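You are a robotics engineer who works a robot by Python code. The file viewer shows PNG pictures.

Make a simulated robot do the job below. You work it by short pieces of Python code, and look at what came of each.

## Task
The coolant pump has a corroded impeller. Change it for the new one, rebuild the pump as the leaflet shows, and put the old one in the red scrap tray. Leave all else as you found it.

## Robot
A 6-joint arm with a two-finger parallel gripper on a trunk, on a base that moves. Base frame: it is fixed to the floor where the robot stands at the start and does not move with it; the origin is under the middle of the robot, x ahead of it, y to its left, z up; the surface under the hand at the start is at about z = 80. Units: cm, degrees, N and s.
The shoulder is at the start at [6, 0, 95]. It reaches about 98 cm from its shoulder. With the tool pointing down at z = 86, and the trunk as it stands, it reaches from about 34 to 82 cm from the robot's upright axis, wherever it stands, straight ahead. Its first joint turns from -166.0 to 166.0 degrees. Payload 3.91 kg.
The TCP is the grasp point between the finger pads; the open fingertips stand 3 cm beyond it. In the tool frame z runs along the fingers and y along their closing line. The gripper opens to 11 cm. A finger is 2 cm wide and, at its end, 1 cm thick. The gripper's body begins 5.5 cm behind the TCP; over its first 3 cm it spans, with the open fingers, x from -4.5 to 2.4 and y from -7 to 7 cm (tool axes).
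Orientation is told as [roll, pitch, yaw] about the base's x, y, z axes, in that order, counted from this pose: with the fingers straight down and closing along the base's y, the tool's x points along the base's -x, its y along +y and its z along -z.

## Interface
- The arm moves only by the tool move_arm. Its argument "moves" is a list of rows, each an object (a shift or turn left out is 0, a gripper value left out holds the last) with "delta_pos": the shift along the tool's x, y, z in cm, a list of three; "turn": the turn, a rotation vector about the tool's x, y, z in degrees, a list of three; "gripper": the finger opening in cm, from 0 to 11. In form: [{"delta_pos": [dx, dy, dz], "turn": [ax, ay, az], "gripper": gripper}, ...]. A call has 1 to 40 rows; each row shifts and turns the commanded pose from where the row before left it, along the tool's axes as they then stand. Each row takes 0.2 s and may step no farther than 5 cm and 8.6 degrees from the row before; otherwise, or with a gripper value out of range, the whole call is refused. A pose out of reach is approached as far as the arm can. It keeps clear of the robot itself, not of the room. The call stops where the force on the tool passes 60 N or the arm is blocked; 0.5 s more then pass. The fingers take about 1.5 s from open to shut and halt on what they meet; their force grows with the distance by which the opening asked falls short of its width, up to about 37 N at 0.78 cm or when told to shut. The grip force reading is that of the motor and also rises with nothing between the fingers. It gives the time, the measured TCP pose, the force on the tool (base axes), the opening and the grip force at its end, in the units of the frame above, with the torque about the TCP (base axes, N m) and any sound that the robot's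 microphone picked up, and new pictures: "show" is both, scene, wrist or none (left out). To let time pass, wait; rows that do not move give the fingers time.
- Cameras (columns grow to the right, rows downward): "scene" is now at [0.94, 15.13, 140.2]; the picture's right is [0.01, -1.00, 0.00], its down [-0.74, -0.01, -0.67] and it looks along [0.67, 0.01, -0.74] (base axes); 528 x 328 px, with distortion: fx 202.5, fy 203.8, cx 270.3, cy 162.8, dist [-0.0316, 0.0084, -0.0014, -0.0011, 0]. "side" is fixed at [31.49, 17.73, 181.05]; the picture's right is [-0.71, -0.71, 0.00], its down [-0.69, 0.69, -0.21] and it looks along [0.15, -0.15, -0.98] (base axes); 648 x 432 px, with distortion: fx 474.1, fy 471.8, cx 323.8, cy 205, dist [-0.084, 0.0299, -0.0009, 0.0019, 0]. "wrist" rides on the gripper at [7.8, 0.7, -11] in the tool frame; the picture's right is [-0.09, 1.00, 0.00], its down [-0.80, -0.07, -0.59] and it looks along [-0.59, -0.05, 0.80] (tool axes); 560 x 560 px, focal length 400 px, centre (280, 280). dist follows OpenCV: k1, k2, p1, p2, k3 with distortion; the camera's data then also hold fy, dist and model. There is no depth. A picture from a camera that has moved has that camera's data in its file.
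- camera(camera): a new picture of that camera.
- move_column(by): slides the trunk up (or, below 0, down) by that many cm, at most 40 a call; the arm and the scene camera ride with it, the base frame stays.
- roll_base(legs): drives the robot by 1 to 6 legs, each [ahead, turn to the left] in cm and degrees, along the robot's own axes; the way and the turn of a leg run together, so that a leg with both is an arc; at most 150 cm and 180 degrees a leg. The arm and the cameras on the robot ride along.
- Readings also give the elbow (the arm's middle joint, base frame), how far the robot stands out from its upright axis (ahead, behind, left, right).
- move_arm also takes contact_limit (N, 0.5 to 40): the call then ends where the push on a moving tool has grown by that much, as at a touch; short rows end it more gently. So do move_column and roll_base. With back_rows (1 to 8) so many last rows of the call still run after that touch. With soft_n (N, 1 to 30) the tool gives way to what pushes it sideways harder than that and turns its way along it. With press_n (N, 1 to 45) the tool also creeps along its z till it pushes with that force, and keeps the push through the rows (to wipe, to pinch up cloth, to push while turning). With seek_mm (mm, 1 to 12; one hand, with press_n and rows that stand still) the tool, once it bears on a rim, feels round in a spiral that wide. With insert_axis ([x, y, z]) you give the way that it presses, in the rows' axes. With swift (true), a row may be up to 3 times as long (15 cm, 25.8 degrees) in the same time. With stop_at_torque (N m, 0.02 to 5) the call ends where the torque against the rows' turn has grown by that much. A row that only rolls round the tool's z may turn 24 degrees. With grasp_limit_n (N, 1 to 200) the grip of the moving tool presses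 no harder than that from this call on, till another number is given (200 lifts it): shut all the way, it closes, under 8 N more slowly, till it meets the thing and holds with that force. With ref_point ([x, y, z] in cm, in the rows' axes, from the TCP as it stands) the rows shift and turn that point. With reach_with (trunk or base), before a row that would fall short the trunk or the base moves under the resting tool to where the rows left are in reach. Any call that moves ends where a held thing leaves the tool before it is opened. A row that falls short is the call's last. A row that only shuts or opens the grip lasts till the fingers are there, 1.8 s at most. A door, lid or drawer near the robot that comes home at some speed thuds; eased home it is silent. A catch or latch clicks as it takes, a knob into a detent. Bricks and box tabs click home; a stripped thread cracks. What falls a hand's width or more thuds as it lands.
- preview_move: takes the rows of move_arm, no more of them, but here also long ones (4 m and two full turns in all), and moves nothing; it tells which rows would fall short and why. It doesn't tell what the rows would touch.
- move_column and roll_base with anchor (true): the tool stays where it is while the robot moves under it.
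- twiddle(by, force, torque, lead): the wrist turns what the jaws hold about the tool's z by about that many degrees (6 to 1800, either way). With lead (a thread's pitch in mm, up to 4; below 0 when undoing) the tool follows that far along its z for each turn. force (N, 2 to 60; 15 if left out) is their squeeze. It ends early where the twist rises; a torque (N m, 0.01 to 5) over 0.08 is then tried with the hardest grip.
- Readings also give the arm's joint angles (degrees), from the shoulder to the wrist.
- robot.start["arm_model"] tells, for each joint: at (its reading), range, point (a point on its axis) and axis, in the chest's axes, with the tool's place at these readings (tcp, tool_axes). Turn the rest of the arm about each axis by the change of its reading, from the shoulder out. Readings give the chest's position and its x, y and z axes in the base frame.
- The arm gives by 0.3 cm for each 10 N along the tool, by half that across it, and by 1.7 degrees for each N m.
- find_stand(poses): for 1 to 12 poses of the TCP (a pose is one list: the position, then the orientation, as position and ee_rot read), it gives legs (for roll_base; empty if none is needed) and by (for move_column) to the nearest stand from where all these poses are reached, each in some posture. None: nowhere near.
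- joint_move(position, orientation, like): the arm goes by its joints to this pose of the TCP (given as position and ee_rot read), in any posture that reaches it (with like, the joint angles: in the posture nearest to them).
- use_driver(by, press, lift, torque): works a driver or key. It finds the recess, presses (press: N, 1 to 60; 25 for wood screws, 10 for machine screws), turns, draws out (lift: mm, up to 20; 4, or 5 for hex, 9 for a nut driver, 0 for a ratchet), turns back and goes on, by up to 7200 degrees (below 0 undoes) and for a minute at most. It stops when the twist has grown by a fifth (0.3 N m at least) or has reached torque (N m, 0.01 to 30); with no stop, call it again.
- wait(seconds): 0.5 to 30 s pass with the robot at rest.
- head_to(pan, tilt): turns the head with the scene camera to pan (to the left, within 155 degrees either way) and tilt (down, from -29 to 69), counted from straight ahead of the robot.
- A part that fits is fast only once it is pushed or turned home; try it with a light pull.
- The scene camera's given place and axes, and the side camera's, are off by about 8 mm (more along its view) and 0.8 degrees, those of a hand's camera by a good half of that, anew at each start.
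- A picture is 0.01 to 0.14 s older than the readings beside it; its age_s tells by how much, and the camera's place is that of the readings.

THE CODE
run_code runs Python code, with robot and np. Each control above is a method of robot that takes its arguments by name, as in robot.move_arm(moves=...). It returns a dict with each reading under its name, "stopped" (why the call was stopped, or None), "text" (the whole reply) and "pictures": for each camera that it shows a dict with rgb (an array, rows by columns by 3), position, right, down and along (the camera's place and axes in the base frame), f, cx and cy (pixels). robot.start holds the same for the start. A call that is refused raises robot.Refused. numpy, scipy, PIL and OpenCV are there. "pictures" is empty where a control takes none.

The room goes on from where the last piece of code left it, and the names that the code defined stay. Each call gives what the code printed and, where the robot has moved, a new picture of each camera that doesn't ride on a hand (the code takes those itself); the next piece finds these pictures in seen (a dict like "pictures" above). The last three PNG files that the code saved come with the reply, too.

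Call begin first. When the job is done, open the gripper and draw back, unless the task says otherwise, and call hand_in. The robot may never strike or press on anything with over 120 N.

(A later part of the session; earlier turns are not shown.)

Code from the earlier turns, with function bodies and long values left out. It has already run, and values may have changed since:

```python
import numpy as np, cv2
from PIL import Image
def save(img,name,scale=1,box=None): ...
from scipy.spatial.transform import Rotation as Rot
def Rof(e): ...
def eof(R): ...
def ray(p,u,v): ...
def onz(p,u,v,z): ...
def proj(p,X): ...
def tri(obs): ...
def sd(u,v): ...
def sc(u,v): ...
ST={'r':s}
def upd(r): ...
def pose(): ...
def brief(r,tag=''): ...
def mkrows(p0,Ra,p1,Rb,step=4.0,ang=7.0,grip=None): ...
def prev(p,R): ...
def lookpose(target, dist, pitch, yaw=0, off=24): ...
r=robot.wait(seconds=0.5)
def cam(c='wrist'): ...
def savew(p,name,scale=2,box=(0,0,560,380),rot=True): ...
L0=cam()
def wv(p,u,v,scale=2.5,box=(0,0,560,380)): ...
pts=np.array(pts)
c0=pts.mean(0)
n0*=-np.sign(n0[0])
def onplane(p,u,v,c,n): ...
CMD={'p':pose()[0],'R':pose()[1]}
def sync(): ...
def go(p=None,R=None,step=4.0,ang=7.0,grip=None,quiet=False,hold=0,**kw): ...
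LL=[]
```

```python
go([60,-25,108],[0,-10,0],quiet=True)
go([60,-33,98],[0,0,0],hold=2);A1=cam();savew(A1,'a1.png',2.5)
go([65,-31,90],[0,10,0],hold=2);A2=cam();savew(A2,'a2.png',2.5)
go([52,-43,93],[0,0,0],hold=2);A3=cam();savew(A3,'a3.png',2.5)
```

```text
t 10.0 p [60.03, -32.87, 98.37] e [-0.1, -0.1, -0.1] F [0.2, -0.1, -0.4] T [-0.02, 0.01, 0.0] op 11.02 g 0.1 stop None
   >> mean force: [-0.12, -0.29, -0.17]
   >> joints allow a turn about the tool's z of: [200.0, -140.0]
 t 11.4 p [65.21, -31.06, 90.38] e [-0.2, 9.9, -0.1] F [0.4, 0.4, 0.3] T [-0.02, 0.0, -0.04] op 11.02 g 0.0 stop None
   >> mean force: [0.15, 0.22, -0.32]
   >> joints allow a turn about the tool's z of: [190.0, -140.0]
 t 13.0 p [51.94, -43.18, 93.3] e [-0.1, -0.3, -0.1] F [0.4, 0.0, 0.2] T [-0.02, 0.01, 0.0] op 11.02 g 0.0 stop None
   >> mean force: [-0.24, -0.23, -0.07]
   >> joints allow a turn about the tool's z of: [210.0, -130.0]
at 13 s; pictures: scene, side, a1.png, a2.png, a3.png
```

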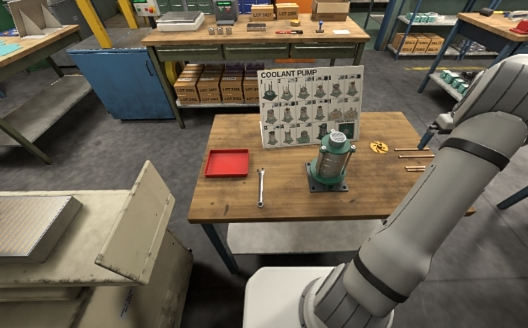

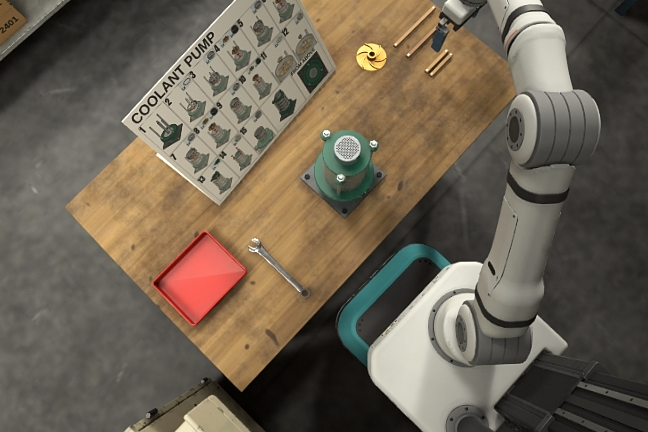

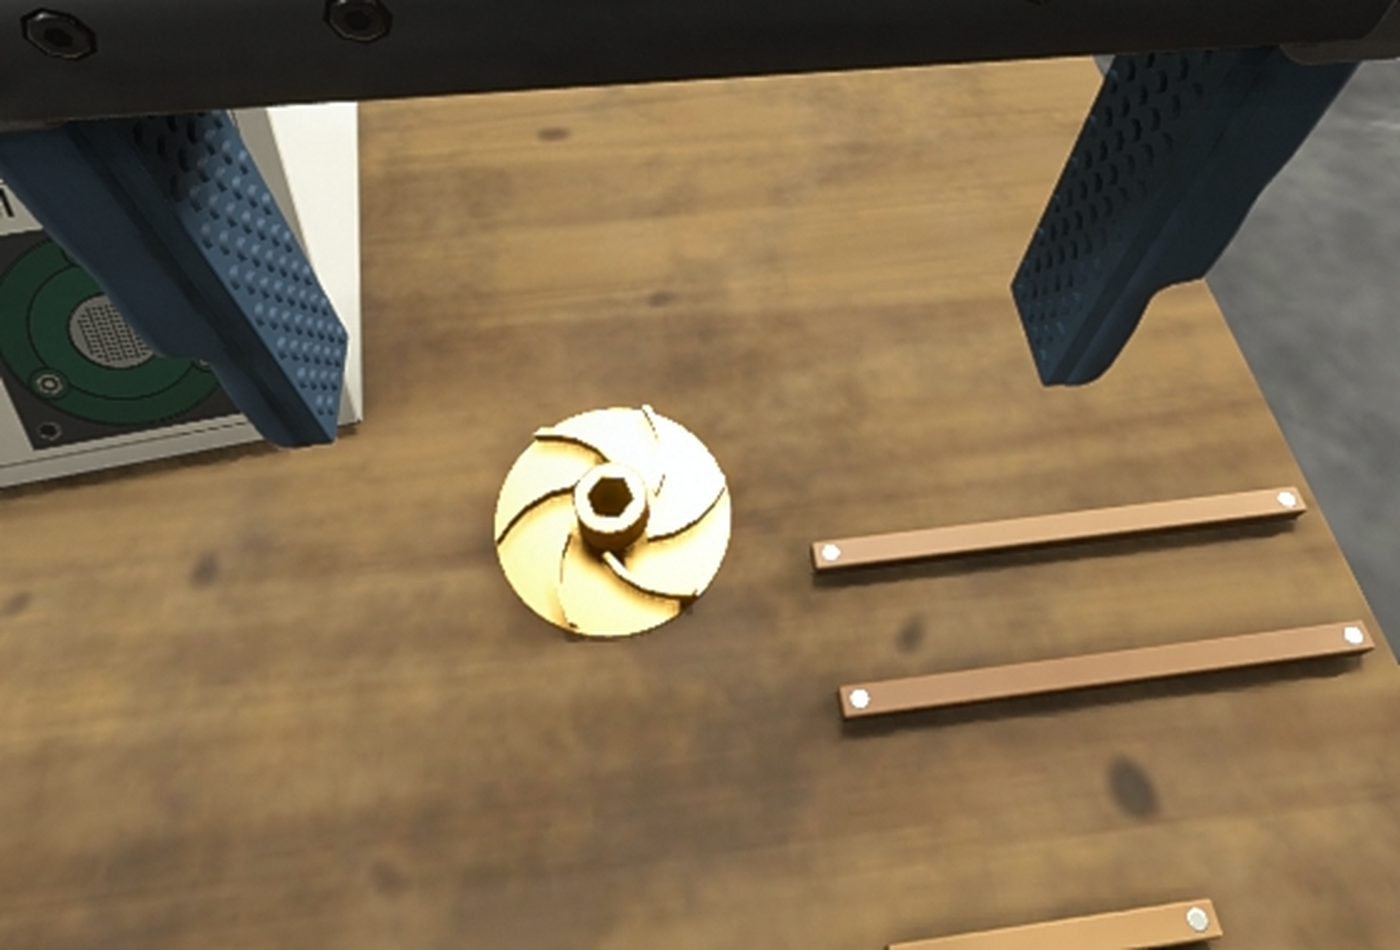

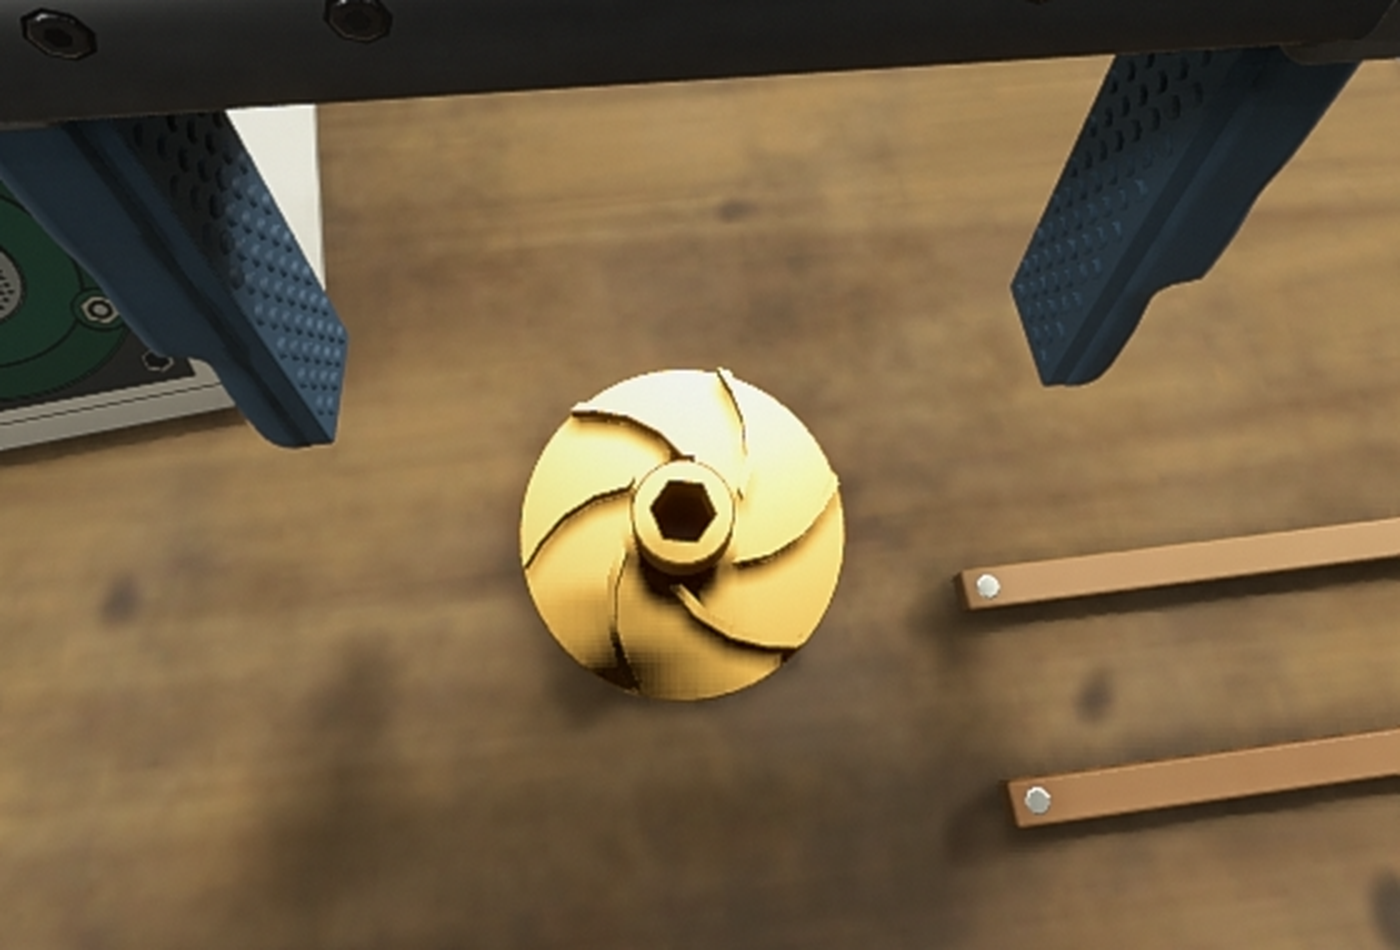

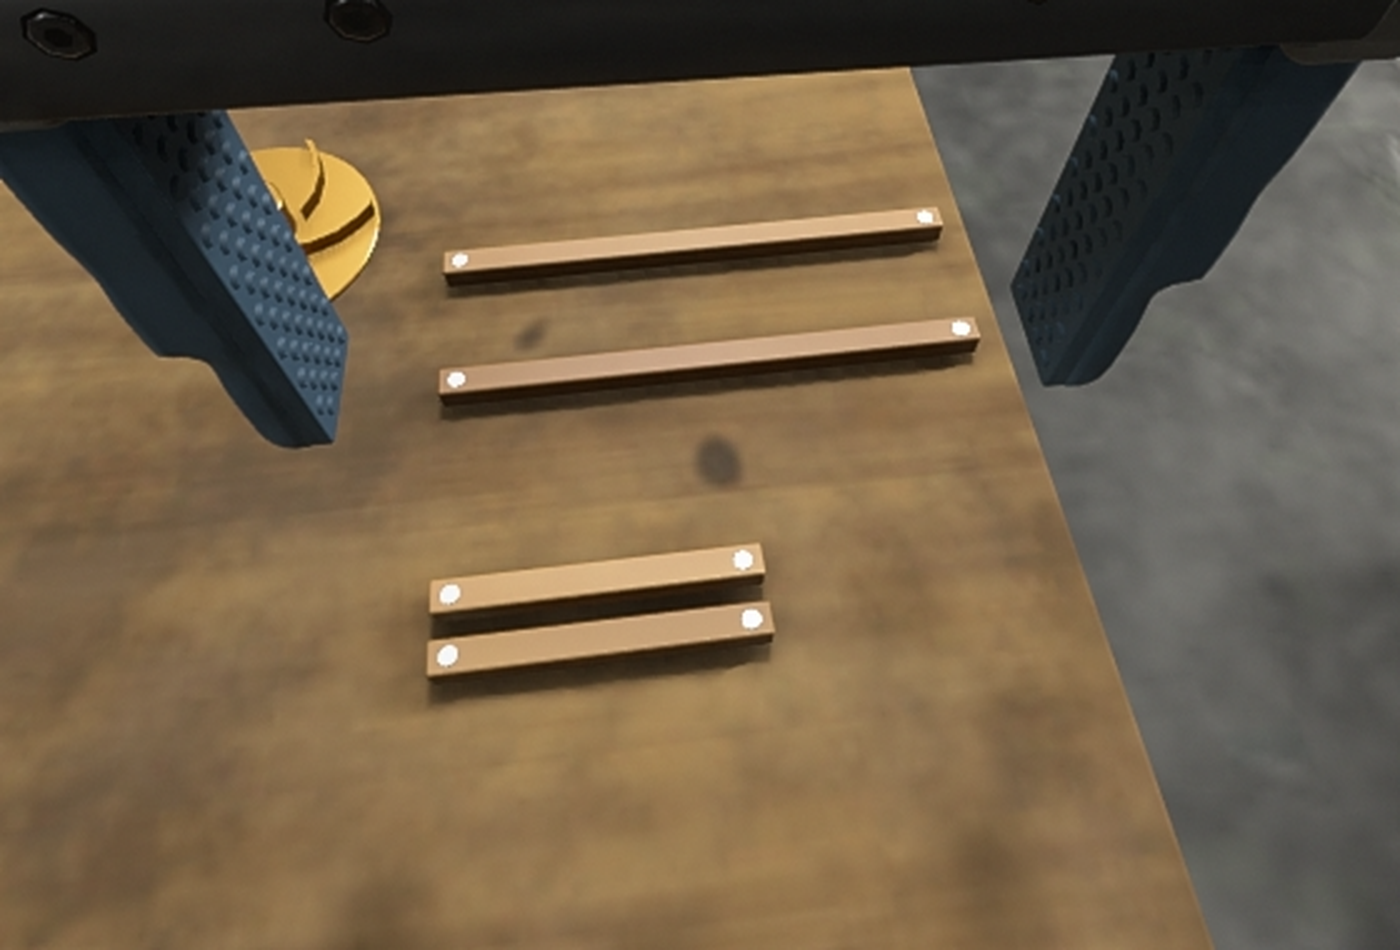

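```python
nails0=np.array([onz(*wv(A3,*a),80.8) for a in [(460,260),(925,217),(456,379),(961,328),(450,594),(743,560),(447,655),(751,619)]]);print(nails0)
CAL=[]
def rec():
    p=cam();p['cp'],p['cR']=CMD['p'].copy(),CMD['R'].copy();p['j']=ST['r']['joint angles'];return p
for pos,e in [([54,-44,92],[0,0,0]),([56,-44,98],[0,0,0]),([57,-44,93],[0,10,0]),([57,-44,93],[0,0,45]),([57,-44,95],[0,0,90]),([57,-45,91],[0,0,90]),([57,-44,94],[10,0,20]),([57,-44,94],[0,0,-45]),([57,-44,93],[0,0,-90]),([57,-43,97],[0,0,-135]),([57,-44,94],[0,0,-180]),([57,-44,91],[0,0,-180]),([57,-44,94],[-10,0,-90]),([54,-44,92],[0,-8,-20]),([54,-44,92],[0,0,0])]:
    r=go(pos,e,hold=3,quiet=True);CAL.append(rec());print(pos,e,np.array(r['position'])-pos,r['ee_rot'])
def mont(ps,name,cols=4,scale=0.7,box=(0,0,560,380)):
    ims=[np.array(Image.fromarray(p['rgb'] if isinstance(p,dict) else p).crop(box).rotate(180)) for p in ps]
    while len(ims)%cols: ims.append(ims[0]*0)
    save(np.vstack([np.hstack(ims[i:i+cols]) for i in range(0,len(ims),cols)]),name,scale)
mont(CAL,'m.png')
```

```text
[[ 62.01 -37.22  80.8 ]
 [ 62.39 -51.08  80.8 ]
 [ 58.03 -37.33  80.8 ]
 [ 58.42 -51.19  80.8 ]
 [ 52.27 -37.52  80.8 ]
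 [ 52.47 -44.42  80.8 ]
 [ 50.9  -37.53  80.8 ]
 [ 51.08 -44.45  80.8 ]]
[54, -44, 92] [0, 0, 0] [-0.15 -0.23  0.4 ] [-0.2, -0.3, -0.1]
[56, -44, 98] [0, 0, 0] [-0.2   0.12  0.32] [-0.2, -0.3, -0.1]
[57, -44, 93] [0, 10, 0] [-0.07  0.07  0.29] [-0.3, 9.6, -0.2]
[57, -44, 93] [0, 0, 45] [-0.14 -0.16  0.42] [-0.4, 0.3, 44.5]
[57, -44, 95] [0, 0, 90] [-0.12 -0.06  0.31] [-0.2, 0.4, 89.8]
[57, -45, 91] [0, 0, 90] [-0.2   0.06  0.44] [-0.2, 0.4, 89.8]
[57, -44, 94] [10, 0, 20] [-0.15 -0.16  0.25] [9.6, -0.4, 20.0]
[57, -44, 94] [0, 0, -45] [-0.06 -0.12  0.4 ] [0.1, -0.7, -45.3]
[57, -44, 93] [0, 0, -90] [-0.06 -0.22  0.3 ] [0.2, -0.1, -90.1]
[57, -43, 97] [0, 0, -135] [ 0.   -0.16  0.44] [0.6, -0.2, -135.4]
[57, -44, 94] [0, 0, -180] [-0.09 -0.13  0.3 ] [0.3, 0.2, 179.5]
[57, -44, 91] [0, 0, -180] [-0.03 -0.09  0.32] [0.3, 0.2, 179.6]
[57, -44, 94] [-10, 0, -90] [-0.01 -0.07  0.22] [-9.7, -0.3, -90.3]
[54, -44, 92] [0, -8, -20] [-0.05 -0.09  0.24] [0.0, -8.5, -20.4]
[54, -44, 92] [0, 0, 0] [ 0.2  -0.06  0.32] [-0.3, -0.3, 0.0]
at 42 s; pictures: scene, side, m.png
```

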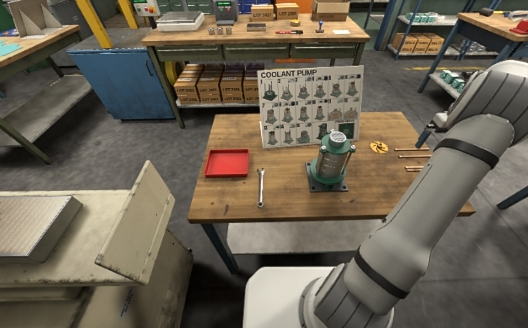

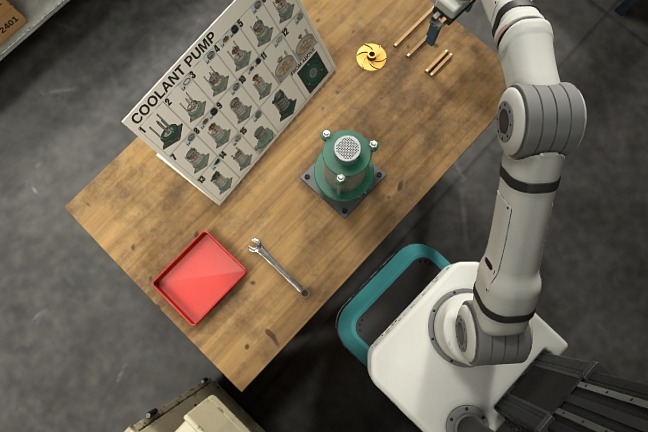

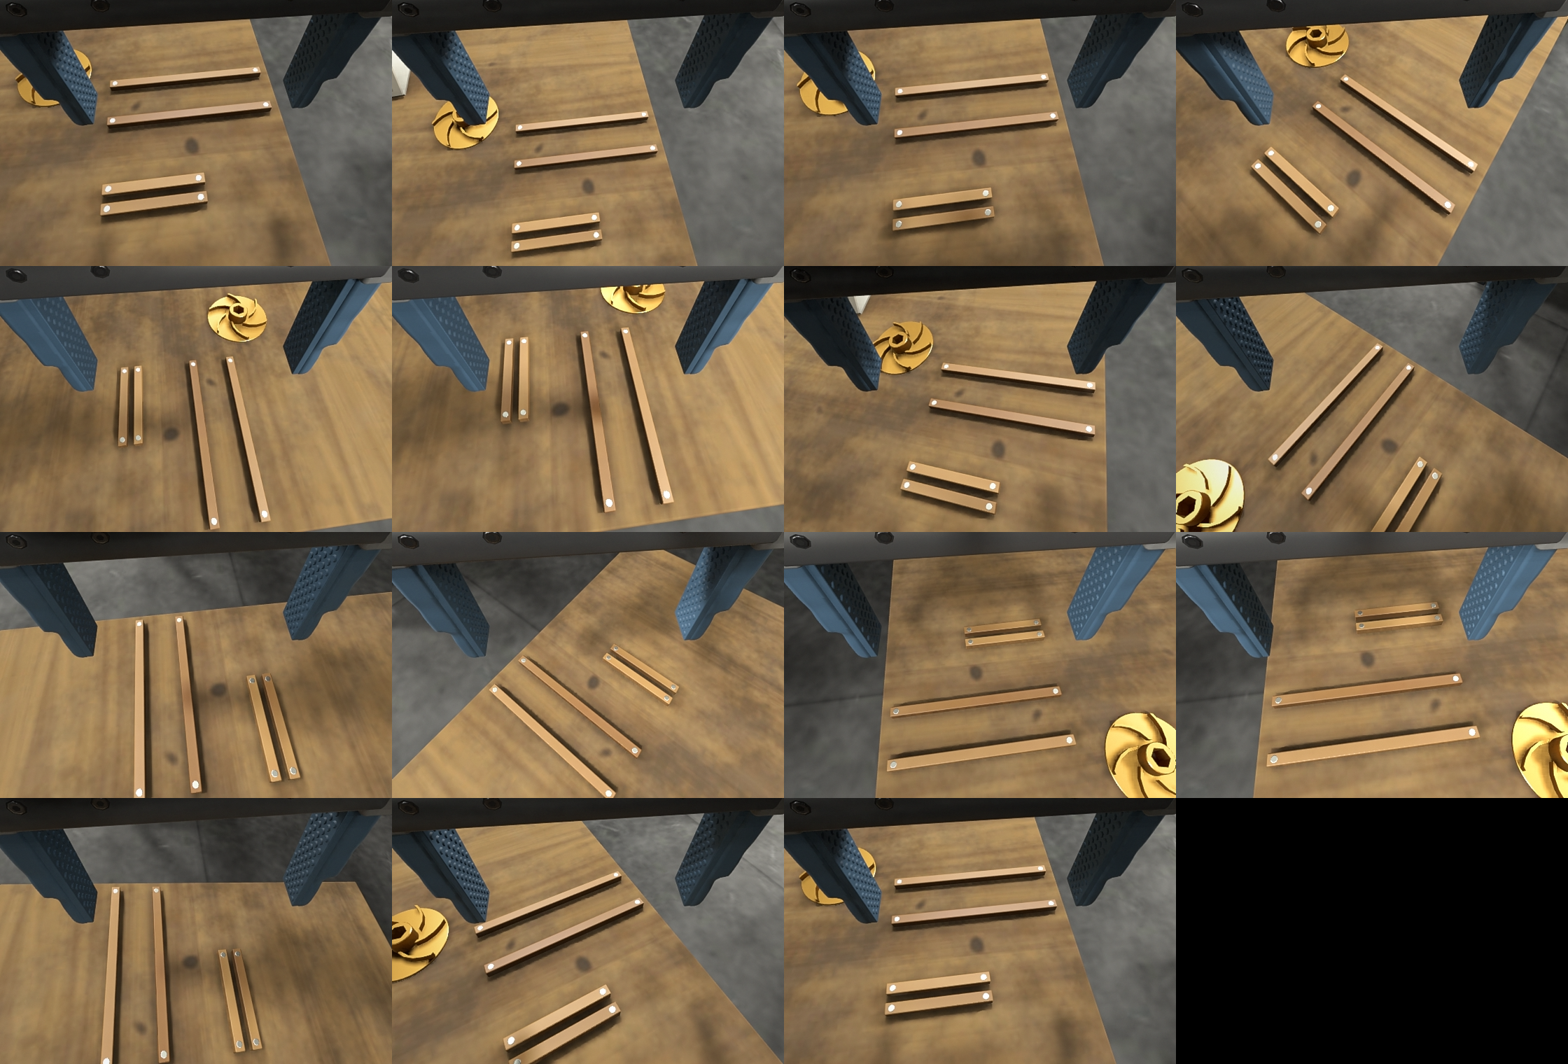

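```python
from scipy import ndimage as ndi
from scipy.optimize import least_squares
def blobs(p):
    im=p['rgb'].astype(float);sat=(im.max(2)-im.min(2))/(im.max(2)+1)
    m=(sat<0.2)&(im.min(2)>125);m[350:]=0
    lab,n=ndi.label(m);out=[]
    for i,sl in enumerate(ndi.find_objects(lab)):
        a=(lab[sl]==i+1).sum();h=sl[0].stop-sl[0].start;w=sl[1].stop-sl[1].start
        if 10<a<160 and max(h,w)<16 and max(h,w)<1.8*min(h,w) and sl[0].start>0:
            y,x=np.nonzero(lab==i+1);out.append([x.mean()+.5,y.mean()+.5])
    return np.array(out)
obs=[]
for k,p in enumerate(CAL):
    b=blobs(p);q=proj(p,nails0)
    best=None
    for i in range(8):
        for j in range(len(b)):
            d=b[j]-q[i]
            if np.linalg.norm(d)>35: continue
            D=np.linalg.norm(q[:,None]+d-b[None],axis=2).min(1);sc_=np.minimum(D,10).sum()
            if best is None or sc_<best[0]:best=(sc_,d)
    D=np.linalg.norm(q[:,None]+best[1]-b[None],axis=2);c=0
    for i in range(8):
        if D[i].min()<9: obs.append((k,i,*b[D[i].argmin()]));c+=1
    print(k,c,best[1])
def camR(p): return np.stack([p['right'],p['down'],p['along']],1)
Mn=np.mean([p['R'].T@camR(p) for p in CAL],0);Mn=Rot.from_matrix(Mn).as_matrix();tn=np.mean([p['R'].T@(p['position']-p['tcp']) for p in CAL],0);print(Mn,tn,np.std([p['R'].T@(p['position']-p['tcp']) for p in CAL],0))
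def resid(x,mode):
    M=Mn@Rot.from_rotvec(x[:3]).as_matrix();t=tn+x[3:6];N=x[7:31].reshape(8,3);f=399.6+x[6];out=[]
    for k,i,u,v in obs:
        p=CAL[k]
        if mode=='read': R=camR(p)@Mn.T;P=p['position']-R@tn
        elif mode=='cmd': R=p['cR']@Rot.from_rotvec(x[31:34]).as_matrix();P=p['cp']
        else:
            R=camR(p)@Mn.T;P=p['position']-R@tn
            R=Rot.from_rotvec(x[31+6*k:34+6*k]).as_matrix()@R;P=P+x[34+6*k:37+6*k]
        c=(R@M).T@(N[i]-P-R@t);out+=[f*c[0]/c[2]+280-u,f*c[1]/c[2]+280-v]
    out.append(x[6]*1)
    if mode=='free':
        d=x[31:].reshape(-1,6);out+=list((d[:,:3]/np.radians(0.1)*0.3).ravel())+list((d[:,3:]/0.08*0.3).ravel())
    return np.array(out)
for mode,n in (('read',0),('cmd',3),('free',6*len(CAL))):
    x0=np.r_[np.zeros(7),nails0.ravel(),np.zeros(n)]
    so=least_squares(resid,x0,args=(mode,),loss='soft_l1');x=so.x
    print(mode,'rms',np.sqrt(np.mean(so.fun[:2*len(obs)]**2)),'rot',np.degrees(x[:3]),'t',x[3:6],'df',x[6]);print(x[7:31].reshape(8,3))
    if mode=='free':
        d=x[31:].reshape(-1,6)
        for k,p in enumerate(CAL):print(np.degrees(d[k,:3]),d[k,3:],'read-cmd',p['tcp']-p['cp'],'true-cmd',p['tcp']+d[k,3:]-p['cp'])
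```

```text
0 8 [2.29 1.22]
1 8 [2.65 0.52]
2 8 [1.77 1.72]
3 8 [7.34 2.91]
4 8 [6.28 6.4 ]
5 8 [5.93 7.3 ]
6 8 [4.7 0.2]
7 6 [-1.75  7.15]
8 6 [0.6  6.29]
9 7 [0.01 9.71]
10 5 [ 4.88 11.22]
11 5 [ 5.32 12.14]
12 5 [-2.08  8.01]
13 7 [-0.25  3.02]
14 8 [3.72 0.75]
[[-0.09 -0.8  -0.59]
 [ 1.   -0.07 -0.05]
 [-0.   -0.59  0.8 ]] [  7.75   0.66 -10.97] [0.18 0.16 0.07]
read rms 1.0537474057273226 rot [ 0.16  0.65 -1.15] t [ 0.4  -0.26 -0.21] df 0.02802484607664529
[[ 61.56 -37.04  80.84]
 [ 62.29 -51.01  80.82]
 [ 57.57 -37.23  80.82]
 [ 58.3  -51.21  80.81]
 [ 51.78 -37.51  80.81]
 [ 52.14 -44.51  80.87]
 [ 50.38 -37.56  80.76]
 [ 50.75 -44.58  80.82]]
cmd rms 0.9594966353933558 rot [-0.39 -1.07  0.09] t [ 0.62  0.05 -0.88] df -0.3098384430184111
[[ 61.6  -36.85  80.81]
 [ 62.06 -51.14  80.62]
 [ 57.54 -36.96  80.8 ]
 [ 57.99 -51.27  80.64]
 [ 51.65 -37.13  80.79]
 [ 51.87 -44.29  80.72]
 [ 50.23 -37.17  80.81]
 [ 50.43 -44.34  80.77]]
free rms 0.08193022858439764 rot [ 0.59  0.   -0.28] t [ 0.27 -0.11 -0.44] df 0.01668883783540412
[[ 61.72 -37.09  80.84]
 [ 62.18 -51.15  80.84]
 [ 57.71 -37.21  80.84]
 [ 58.18 -51.28  80.84]
 [ 51.89 -37.39  80.83]
 [ 52.12 -44.43  80.85]
 [ 50.49 -37.44  80.83]
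 [ 50.72 -44.47  80.83]]
[ 0.01 -0.   -0.05] [-0.02  0.01 -0.01] read-cmd [-0.15 -0.23  0.4 ] true-cmd [-0.17 -0.22  0.39]
[-0.01 -0.06  0.08] [ 0.1  -0.01  0.05] read-cmd [-0.2   0.12  0.32] true-cmd [-0.1   0.11  0.37]
[-0.01 -0.    0.04] [-0.01  0.04  0.11] read-cmd [-0.07  0.07  0.29] true-cmd [-0.08  0.11  0.4 ]
[-0.01 -0.01 -0.01] [ 0.05 -0.09  0.08] read-cmd [-0.14 -0.16  0.42] true-cmd [-0.09 -0.25  0.5 ]
[-0.    0.01  0.03] [-0.01  0.02 -0.02] read-cmd [-0.12 -0.06  0.31] true-cmd [-0.13 -0.04  0.29]
[-0.02  0.02  0.04] [-0.06 -0.05 -0.04] read-cmd [-0.2   0.06  0.44] true-cmd [-0.26  0.01  0.4 ]
[ 0.03 -0.01 -0.06] [ 0.09  0.05 -0.01] read-cmd [-0.15 -0.16  0.25] true-cmd [-0.06 -0.11  0.24]
[0.05 0.04 0.01] [-0.1   0.13 -0.1 ] read-cmd [-0.06 -0.12  0.4 ] true-cmd [-0.16  0.01  0.3 ]
[-0.02  0.03 -0.04] [-0.07 -0.07  0.05] read-cmd [-0.06 -0.22  0.3 ] true-cmd [-0.13 -0.29  0.35]
[ 0.02  0.01 -0.  ] [ 0.03 -0.01 -0.06] read-cmd [ 0.   -0.16  0.44] true-cmd [ 0.03 -0.17  0.38]
[-0.    0.02 -0.04] [-0.01  0.01  0.02] read-cmd [-0.09 -0.13  0.3 ] true-cmd [-0.1  -0.12  0.32]
[-0.03 -0.04 -0.04] [ 0.01  0.   -0.03] read-cmd [-0.03 -0.09  0.32] true-cmd [-0.02 -0.09  0.29]
[0.   0.   0.05] [ 0.01 -0.02 -0.  ] read-cmd [-0.01 -0.07  0.22] true-cmd [ 0.   -0.09  0.22]
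[ 0.03  0.   -0.05] [ 0.    0.06 -0.05] read-cmd [-0.05 -0.09  0.24] true-cmd [-0.05 -0.03  0.19]
[-0.04 -0.01  0.04] [-0.   -0.07  0.03] read-cmd [ 0.2  -0.06  0.32] true-cmd [ 0.2  -0.13  0.35]
at 42 s; pictures: none, as the robot has not moved
```

```python
xf=x.copy();NAIL=xf[7:31].reshape(8,3);MC=Mn@Rot.from_rotvec(xf[:3]).as_matrix();TC=tn+xf[3:6];print(TC)
K=np.array([[399.6,0,280],[0,399.6,280],[0,0,1.]])
def fix(p):
    R=camR(p)@Mn.T;P=p['position']-R@tn
    q=dict(p);C=R@MC;q['position']=P+R@TC;q['right'],q['down'],q['along']=C.T;q['P']=P;q['Rt']=R;return q
def pnp(p):
    q=fix(p);b=blobs(p);pr=proj(q,NAIL);D=np.linalg.norm(pr[:,None]-b[None],axis=2);ok=D.min(1)<8;uv=b[D.argmin(1)][ok]
    def f(y):
        R=Rot.from_rotvec(y[:3]).as_matrix()@q['Rt'];P=q['P']+y[3:]
        c=(NAIL[ok]-P-R@TC)@(R@MC);return (399.6*c[:,:2]/c[:,2:]+280-uv).ravel()
    so=least_squares(f,np.zeros(6));y=so.x
    return q['P']+y[3:],Rot.from_rotvec(y[:3]).as_matrix()@q['Rt'],ok.sum(),np.sqrt(np.mean(so.fun**2))
for d in [[0,0,0],[0,0,0],[0.1,0,0],[0.2,0,0],[0.3,0,0],[0.2,0,0],[0.1,0,0],[0,0,0],[0,0.1,0],[0,0.2,0],[0,0,0],[0,0,-2],[0,0,0],[0,0,3],[0,0,0],[2,2,0],[0,0,0]]:
    r=go(np.array([54,-44,92])+d,[0,0,0],hold=3,quiet=True);p=rec();P,R,n,e=pnp(p)
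    print(d,'read',p['tcp']-p['cp'],'campos',fix(p)['P']-p['cp'],'true',P-p['cp'],eof(R),eof(fix(p)['Rt']),n,round(e,2),r['chest position'])
```

```text
[  8.02   0.55 -11.41]
[0, 0, 0] read [ 0.2  -0.07  0.33] campos [ 0.18 -0.03  0.25] true [ 0.19 -0.09  0.29] [-0.3  -0.28 -0.14] [-0.21 -0.33 -0.17] 8 0.05 [-0.02, -0.04, 95.05]
[0, 0, 0] read [ 0.2  -0.07  0.33] campos [ 0.17 -0.03  0.24] true [ 0.19 -0.09  0.29] [-0.28 -0.29 -0.15] [-0.21 -0.33 -0.17] 8 0.06 [-0.02, -0.04, 95.05]
[0.1, 0, 0] read [ 0.   -0.09  0.29] campos [ 0.21 -0.17  0.39] true [ 0.21 -0.08  0.28] [-0.31 -0.17 -0.14] [-0.37 -0.25 -0.18] 8 0.08 [-0.02, -0.04, 95.05]
[0.2, 0, 0] read [ 0.1  -0.03  0.27] campos [ 0.37 -0.2   0.44] true [ 0.24 -0.07  0.35] [-0.39 -0.16 -0.17] [-0.47 -0.39 -0.21] 8 0.08 [-0.01, -0.04, 95.05]
[0.3, 0, 0] read [-0.01 -0.03  0.27] campos [ 0.26 -0.21  0.45] true [ 0.13 -0.06  0.35] [-0.43 -0.21 -0.17] [-0.48 -0.4  -0.2 ] 8 0.06 [-0.02, -0.04, 95.05]
[0.2, 0, 0] read [-0.09 -0.03  0.37] campos [ 0.23 -0.09  0.3 ] true [ 0.15 -0.09  0.33] [-0.34 -0.18 -0.13] [-0.42 -0.37 -0.11] 8 0.06 [-0.02, -0.04, 95.05]
[0.1, 0, 0] read [ 0.01 -0.03  0.36] campos [ 0.34 -0.09  0.3 ] true [ 0.25 -0.07  0.32] [-0.38 -0.15 -0.14] [-0.42 -0.36 -0.11] 8 0.07 [-0.02, -0.04, 95.05]
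[0, 0, 0] read [-0.02 -0.11  0.31] campos [ 0.17 -0.05  0.31] true [ 0.14 -0.06  0.3 ] [-0.48 -0.3  -0.2 ] [-0.28 -0.35 -0.15] 8 0.05 [-0.02, -0.04, 95.05]
[0, 0.1, 0] read [-0.16 -0.12  0.43] campos [-0.   -0.11  0.38] true [ 0.06 -0.09  0.38] [-0.38 -0.28 -0.17] [-0.31 -0.39 -0.19] 8 0.09 [-0.02, -0.04, 95.05]
[0, 0.2, 0] read [-0.03 -0.1   0.31] campos [-0.   -0.08  0.35] true [ 0.13 -0.11  0.33] [-0.32 -0.12 -0.15] [-0.42 -0.46 -0.17] 8 0.06 [-0.02, -0.04, 95.05]
[0, 0, 0] read [-0.08 -0.09  0.39] campos [ 0.18 -0.11  0.36] true [ 0.11 -0.04  0.3 ] [-0.36 -0.33 -0.19] [-0.34 -0.27 -0.14] 8 0.06 [-0.02, -0.04, 95.05]
[0, 0, -2] read [-0.13 -0.01  0.27] campos [ 0.09 -0.11  0.46] true [ 0.05 -0.05  0.48] [-0.39  0.09 -0.05] [-0.39 -0.35 -0.16] 8 0.73 [-0.02, -0.04, 95.05]
[0, 0, 0] read [-0.08 -0.03  0.32] campos [ 0.05 -0.08  0.34] true [ 0.07 -0.04  0.39] [-0.43 -0.33 -0.17] [-0.39 -0.34 -0.29] 8 0.06 [-0.02, -0.04, 95.05]
[0, 0, 3] read [-0.21 -0.03  0.4 ] campos [-0.09 -0.    0.47] true [-0.04 -0.04  0.37] [-0.44 -0.26 -0.18] [-0.41 -0.28 -0.15] 8 0.12 [-0.01, -0.04, 95.05]
[0, 0, 0] read [-0.08 -0.2   0.34] campos [ 0.06 -0.12  0.48] true [ 0.02 -0.08  0.35] [-0.39 -0.39 -0.19] [-0.28 -0.4  -0.14] 8 0.08 [-0.01, -0.04, 95.05]
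[2, 2, 0] read [-0.09 -0.02  0.26] campos [ 0.   -0.02  0.36] true [0.05 0.01 0.28] [-0.33 -0.29 -0.16] [-0.35 -0.31 -0.16] 8 0.07 [-0.02, -0.04, 95.05]
[0, 0, 0] read [-0.16 -0.02  0.37] campos [ 0.08 -0.07  0.39] true [ 0.09 -0.07  0.37] [-0.39 -0.34 -0.15] [-0.34 -0.37 -0.27] 8 0.08 [-0.02, -0.04, 95.05]
at 58 s; pictures: scene, side
```

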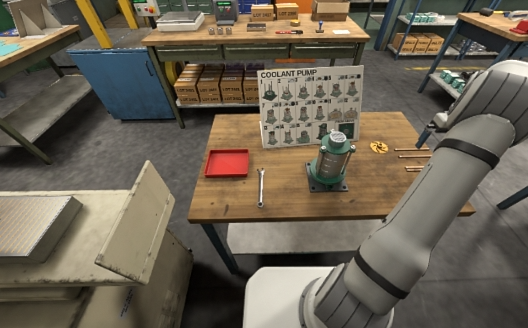

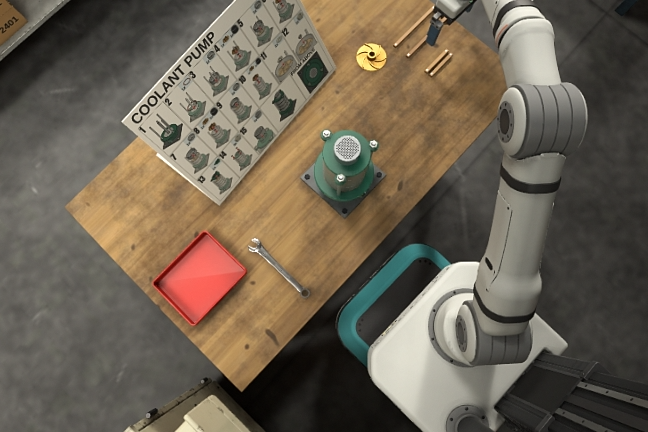

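```python
CMD['p']=CMD['p']+[0,-0.06,0.33];CMD['R']=Rot.from_rotvec(np.radians([-0.28,-0.26,-0.2])).as_matrix()@CMD['R']
def shot():
    return fix(rec())
go([50,-35,108],[0,0,0],quiet=True)
go([49,-5,108],[0,0,0],hold=3);P1=shot();savew(P1,'a1.png',2.5)
go([53,-5,107],[0,15,0],hold=3);P2=shot();savew(P2,'a2.png',2.5)
go([49,-9,108],[0,-10,90],hold=3);P3=shot();savew(P3,'a3.png',2.5)
```

```text
t 61.2 p [49.02, -5.0, 107.83] e [-0.1, 0.0, -0.1] F [0.3, -0.7, -1.0] T [-0.01, -0.02, 0.01] op 11.02 g 0.1 stop None
   >> mean force: [0.0, 0.68, 0.1]
   >> joints allow a turn about the tool's z of: [170.0, -160.0]
 t 62.6 p [52.98, -4.89, 106.96] e [0.0, 14.8, -0.3] F [0.0, -0.3, -0.4] T [0.02, 0.0, 0.03] op 11.02 g 0.0 stop None
   >> mean force: [0.13, 0.24, 0.34]
   >> joints allow a turn about the tool's z of: [170.0, -160.0]
 t 66.1 p [49.04, -9.04, 108.0] e [-0.1, -10.2, 90.1] F [0.0, 0.0, -0.8] T [-0.03, 0.0, -0.06] op 11.02 g 0.0 stop None
   >> mean force: [-0.29, 0.19, 0.42]
   >> joints allow a turn about the tool's z of: [280.0, -60.0]
at 66 s; pictures: scene, side, a1.png, a2.png, a3.png
```

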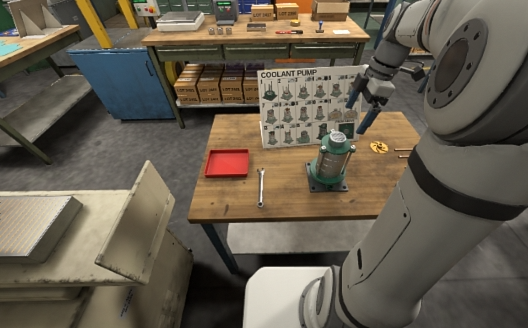

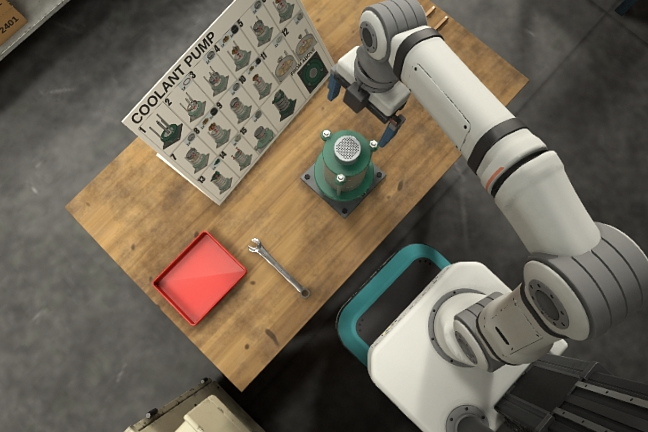

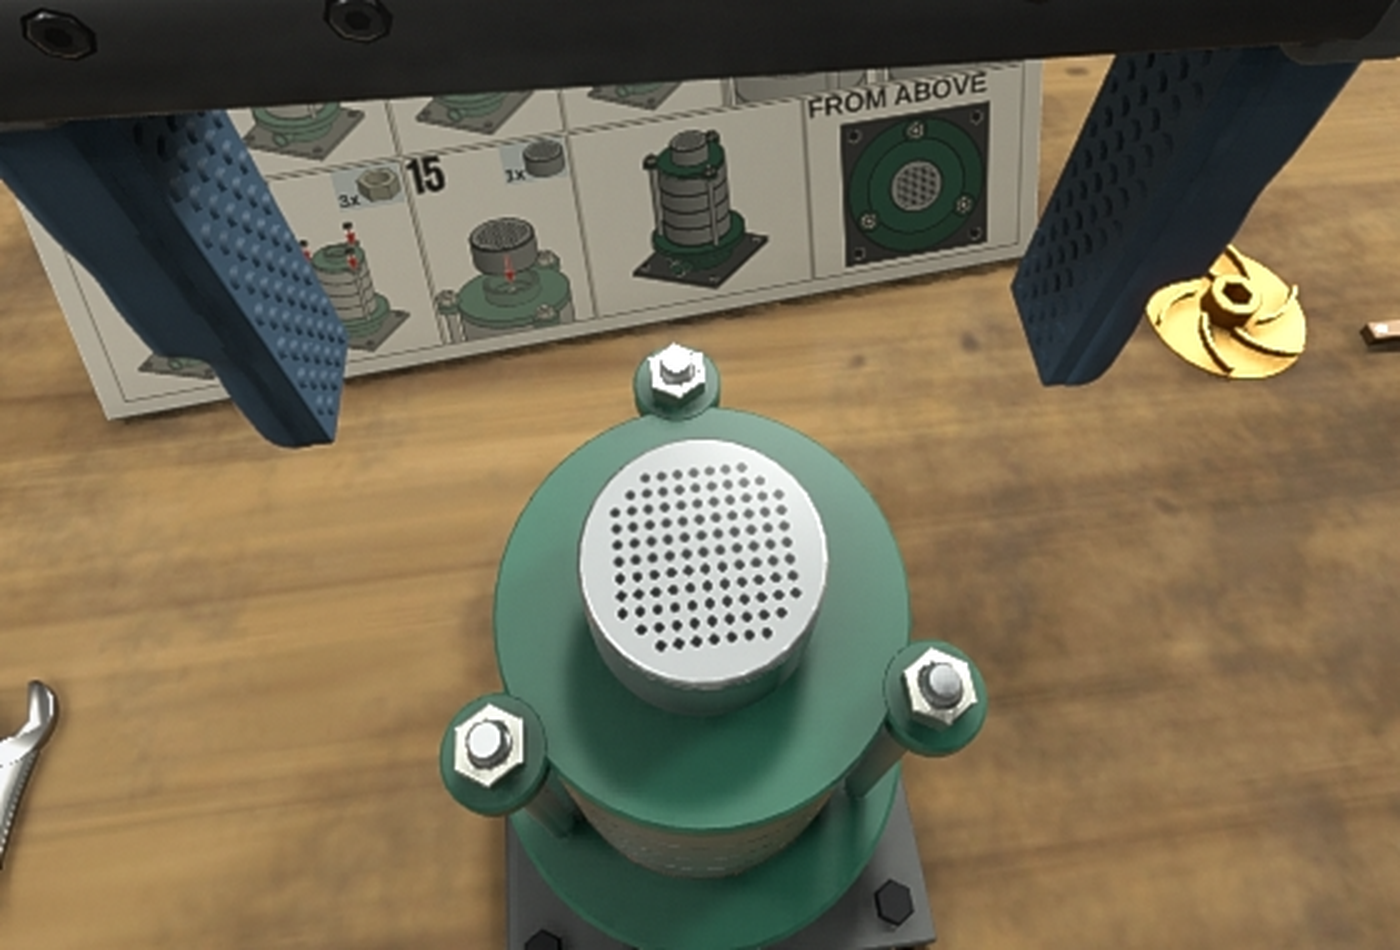

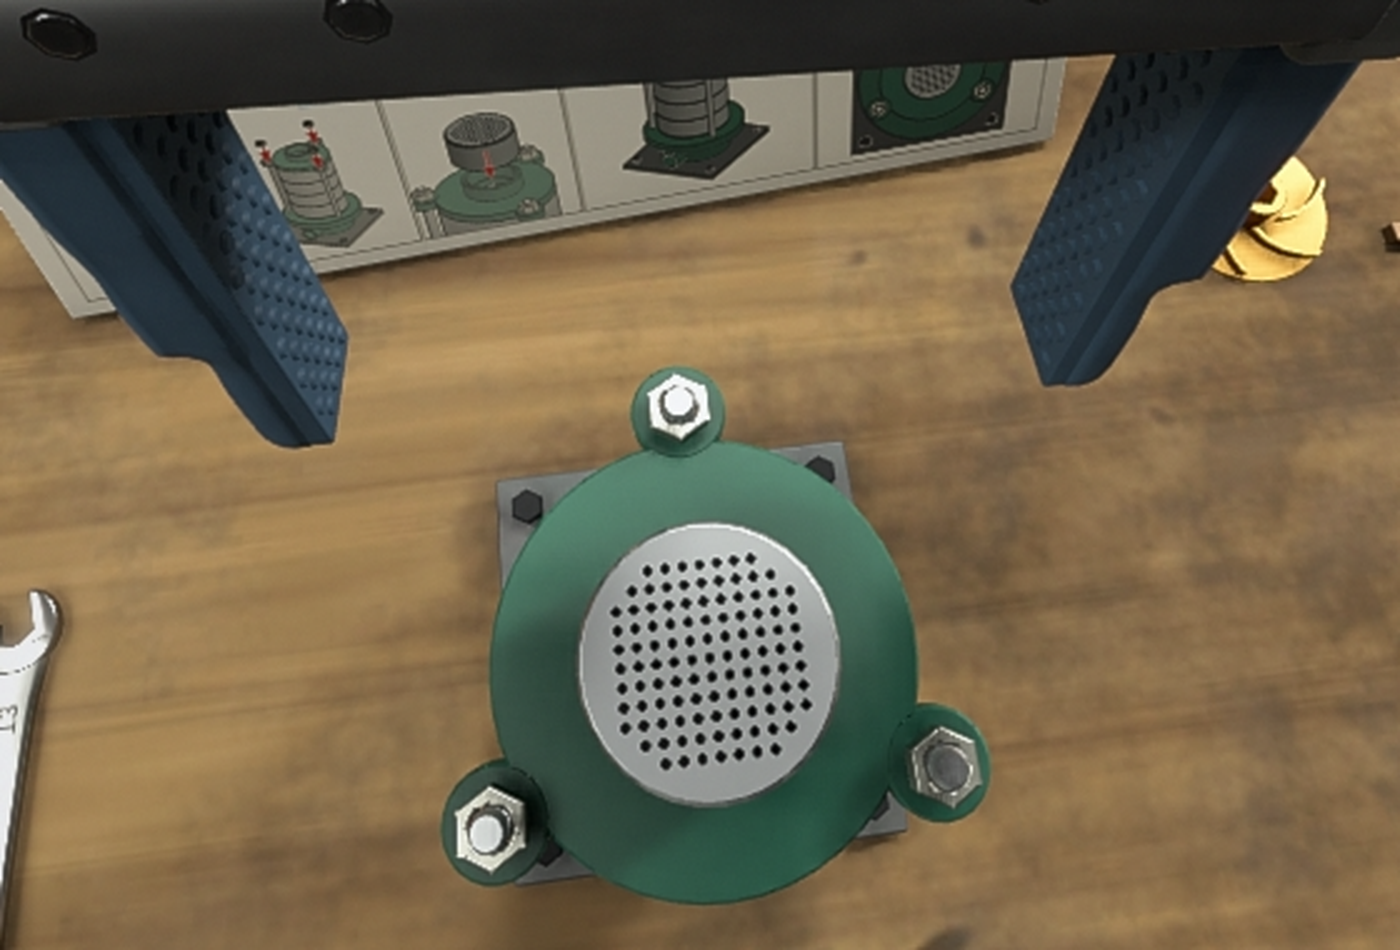

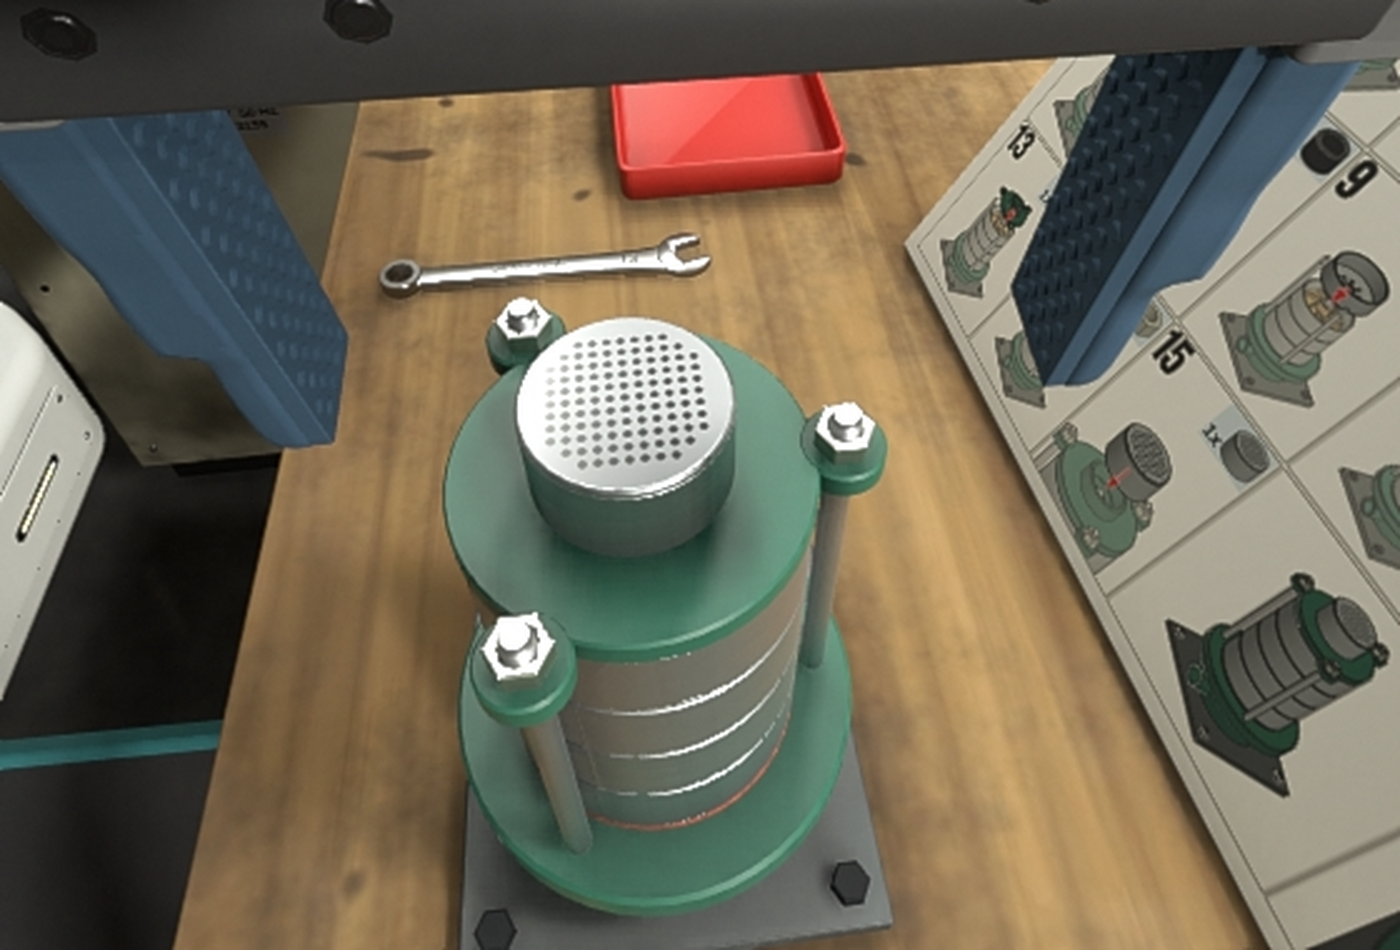

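```python
for n,a,b,c in [('B',(675,357),(677,402),(845,413)),('L',(485,742),(487,835),(522,308)),('R',(942,683),(950,768),(514,635))]:
    print(n,*tri([wv(P1,*a),wv(P2,*b),wv(P3,*c)]))
PV=[]
for yaw in (120,90,60,30,0,-30,-60,-90,-120,-150):
    go([48.5,-5.2,105],[0,0,yaw],hold=3,quiet=True);PV.append(shot())
mont(PV,'m.png',4,0.7)
```

```text
B [52.94 -4.9  98.52] [array([-0.9, -2.4]), array([-0.3,  0.8]), array([-1.5,  1.6])]
L [45.03 -0.68 98.39] [array([-0.9, -1.8]), array([0.1, 1.4]), array([-0.3,  0.7])]
R [45.32 -9.63 98.34] [array([-1.4, -1.7]), array([0.2, 0. ]), array([-1.7,  1. ])]
at 83 s; pictures: scene, side, m.png
```

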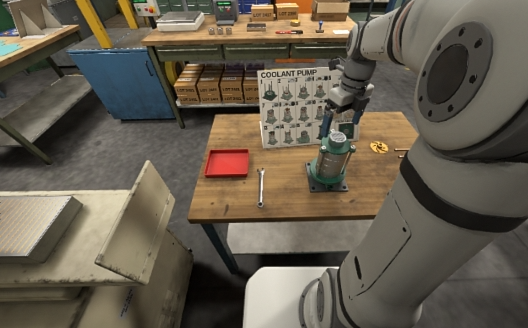

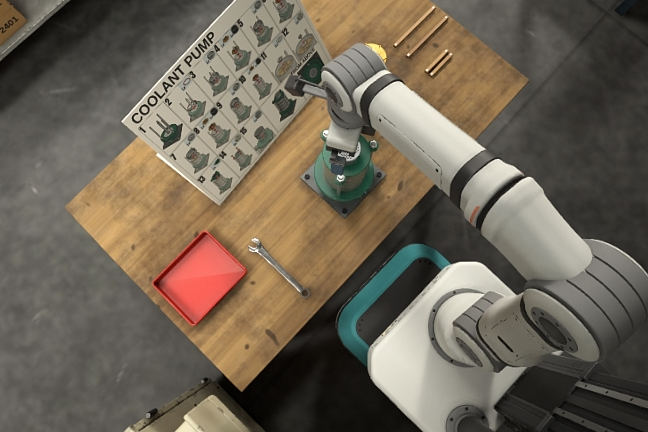

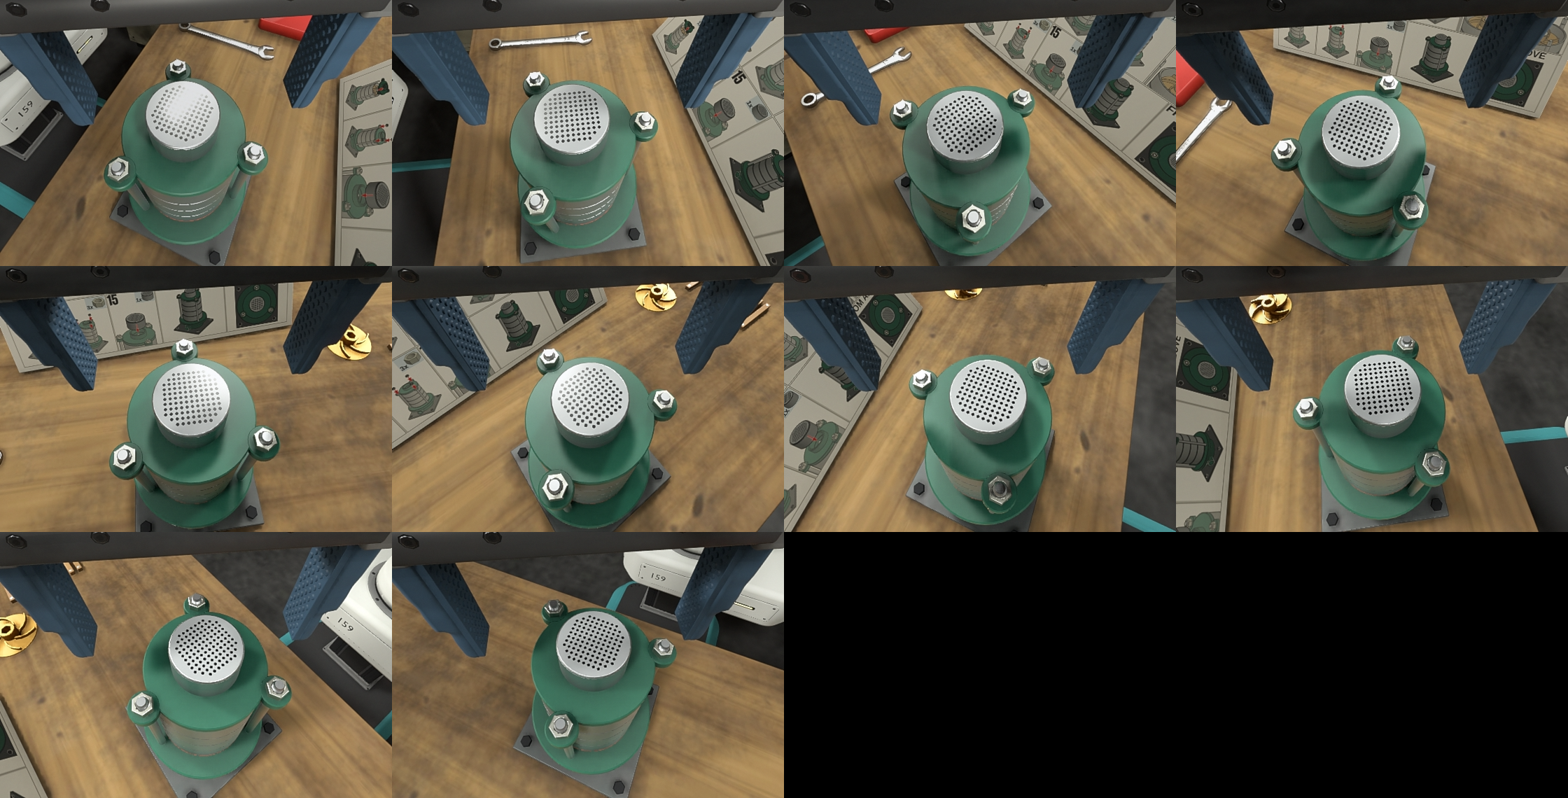

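```python
def ortho(p,c,z,half=7,res=50):
    # top-down map: up = +x, left = +y ; pixel (i,j)-> x=c[0]+half-(i+.5)/res ; y=c[1]+half-(j+.5)/res
    n=int(2*half*res);g=half-(np.arange(n)+.5)/res
    X,Y=np.meshgrid(c[0]+g,c[1]+g,indexing='ij')
    uv=proj(p,np.stack([X.ravel(),Y.ravel(),np.full(n*n,z)],1))-.5
    return cv2.remap(p['rgb'],uv[:,0].reshape(n,n).astype(np.float32),uv[:,1].reshape(n,n).astype(np.float32),cv2.INTER_CUBIC)
def tile(ims,name,cols=4,scale=1):
    ims=list(ims)
    while len(ims)%cols: ims.append(ims[0]*0)
    save(np.vstack([np.hstack(ims[i:i+cols]) for i in range(0,len(ims),cols)]),name,scale)
def holes(p,c=(47.8,-5.07),z=99.6):
    g=cv2.cvtColor(p['rgb'],cv2.COLOR_RGB2GRAY).astype(float)
    d=ndi.gaussian_filter(g,2.5)-ndi.gaussian_filter(g,1.0)
    mx=(d==ndi.maximum_filter(d,5))&(d>5);out=[]
    for y,x in zip(*np.nonzero(mx)):
        if y>350 or y<2 or x<2 or x>557: continue
        X=onz(p,x+.5,y+.5,z)
        if np.hypot(X[0]-c[0],X[1]-c[1])<2.05:
            dx=.5*(d[y,x-1]-d[y,x+1])/(d[y,x-1]-2*d[y,x]+d[y,x+1]);dy=.5*(d[y-1,x]-d[y+1,x])/(d[y-1,x]-2*d[y,x]+d[y+1,x])
            out.append([x+.5+dx,y+.5+dy])
    return np.array(out)
print(tri([wv(P1,704,560),wv(P2,710,663),wv(P3,626,405)]))
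tile([ortho(p,(47.8,-5.07),100.0,3,60) for p in PV+[P1,P2]],'m.png',4)
```

```text
(array([47.71, -5.1 , 99.66]), [array([-0.9, -1.8]), array([0.1, 1.9]), array([-0.1,  0.9])])
at 83 s; pictures: m.png
```

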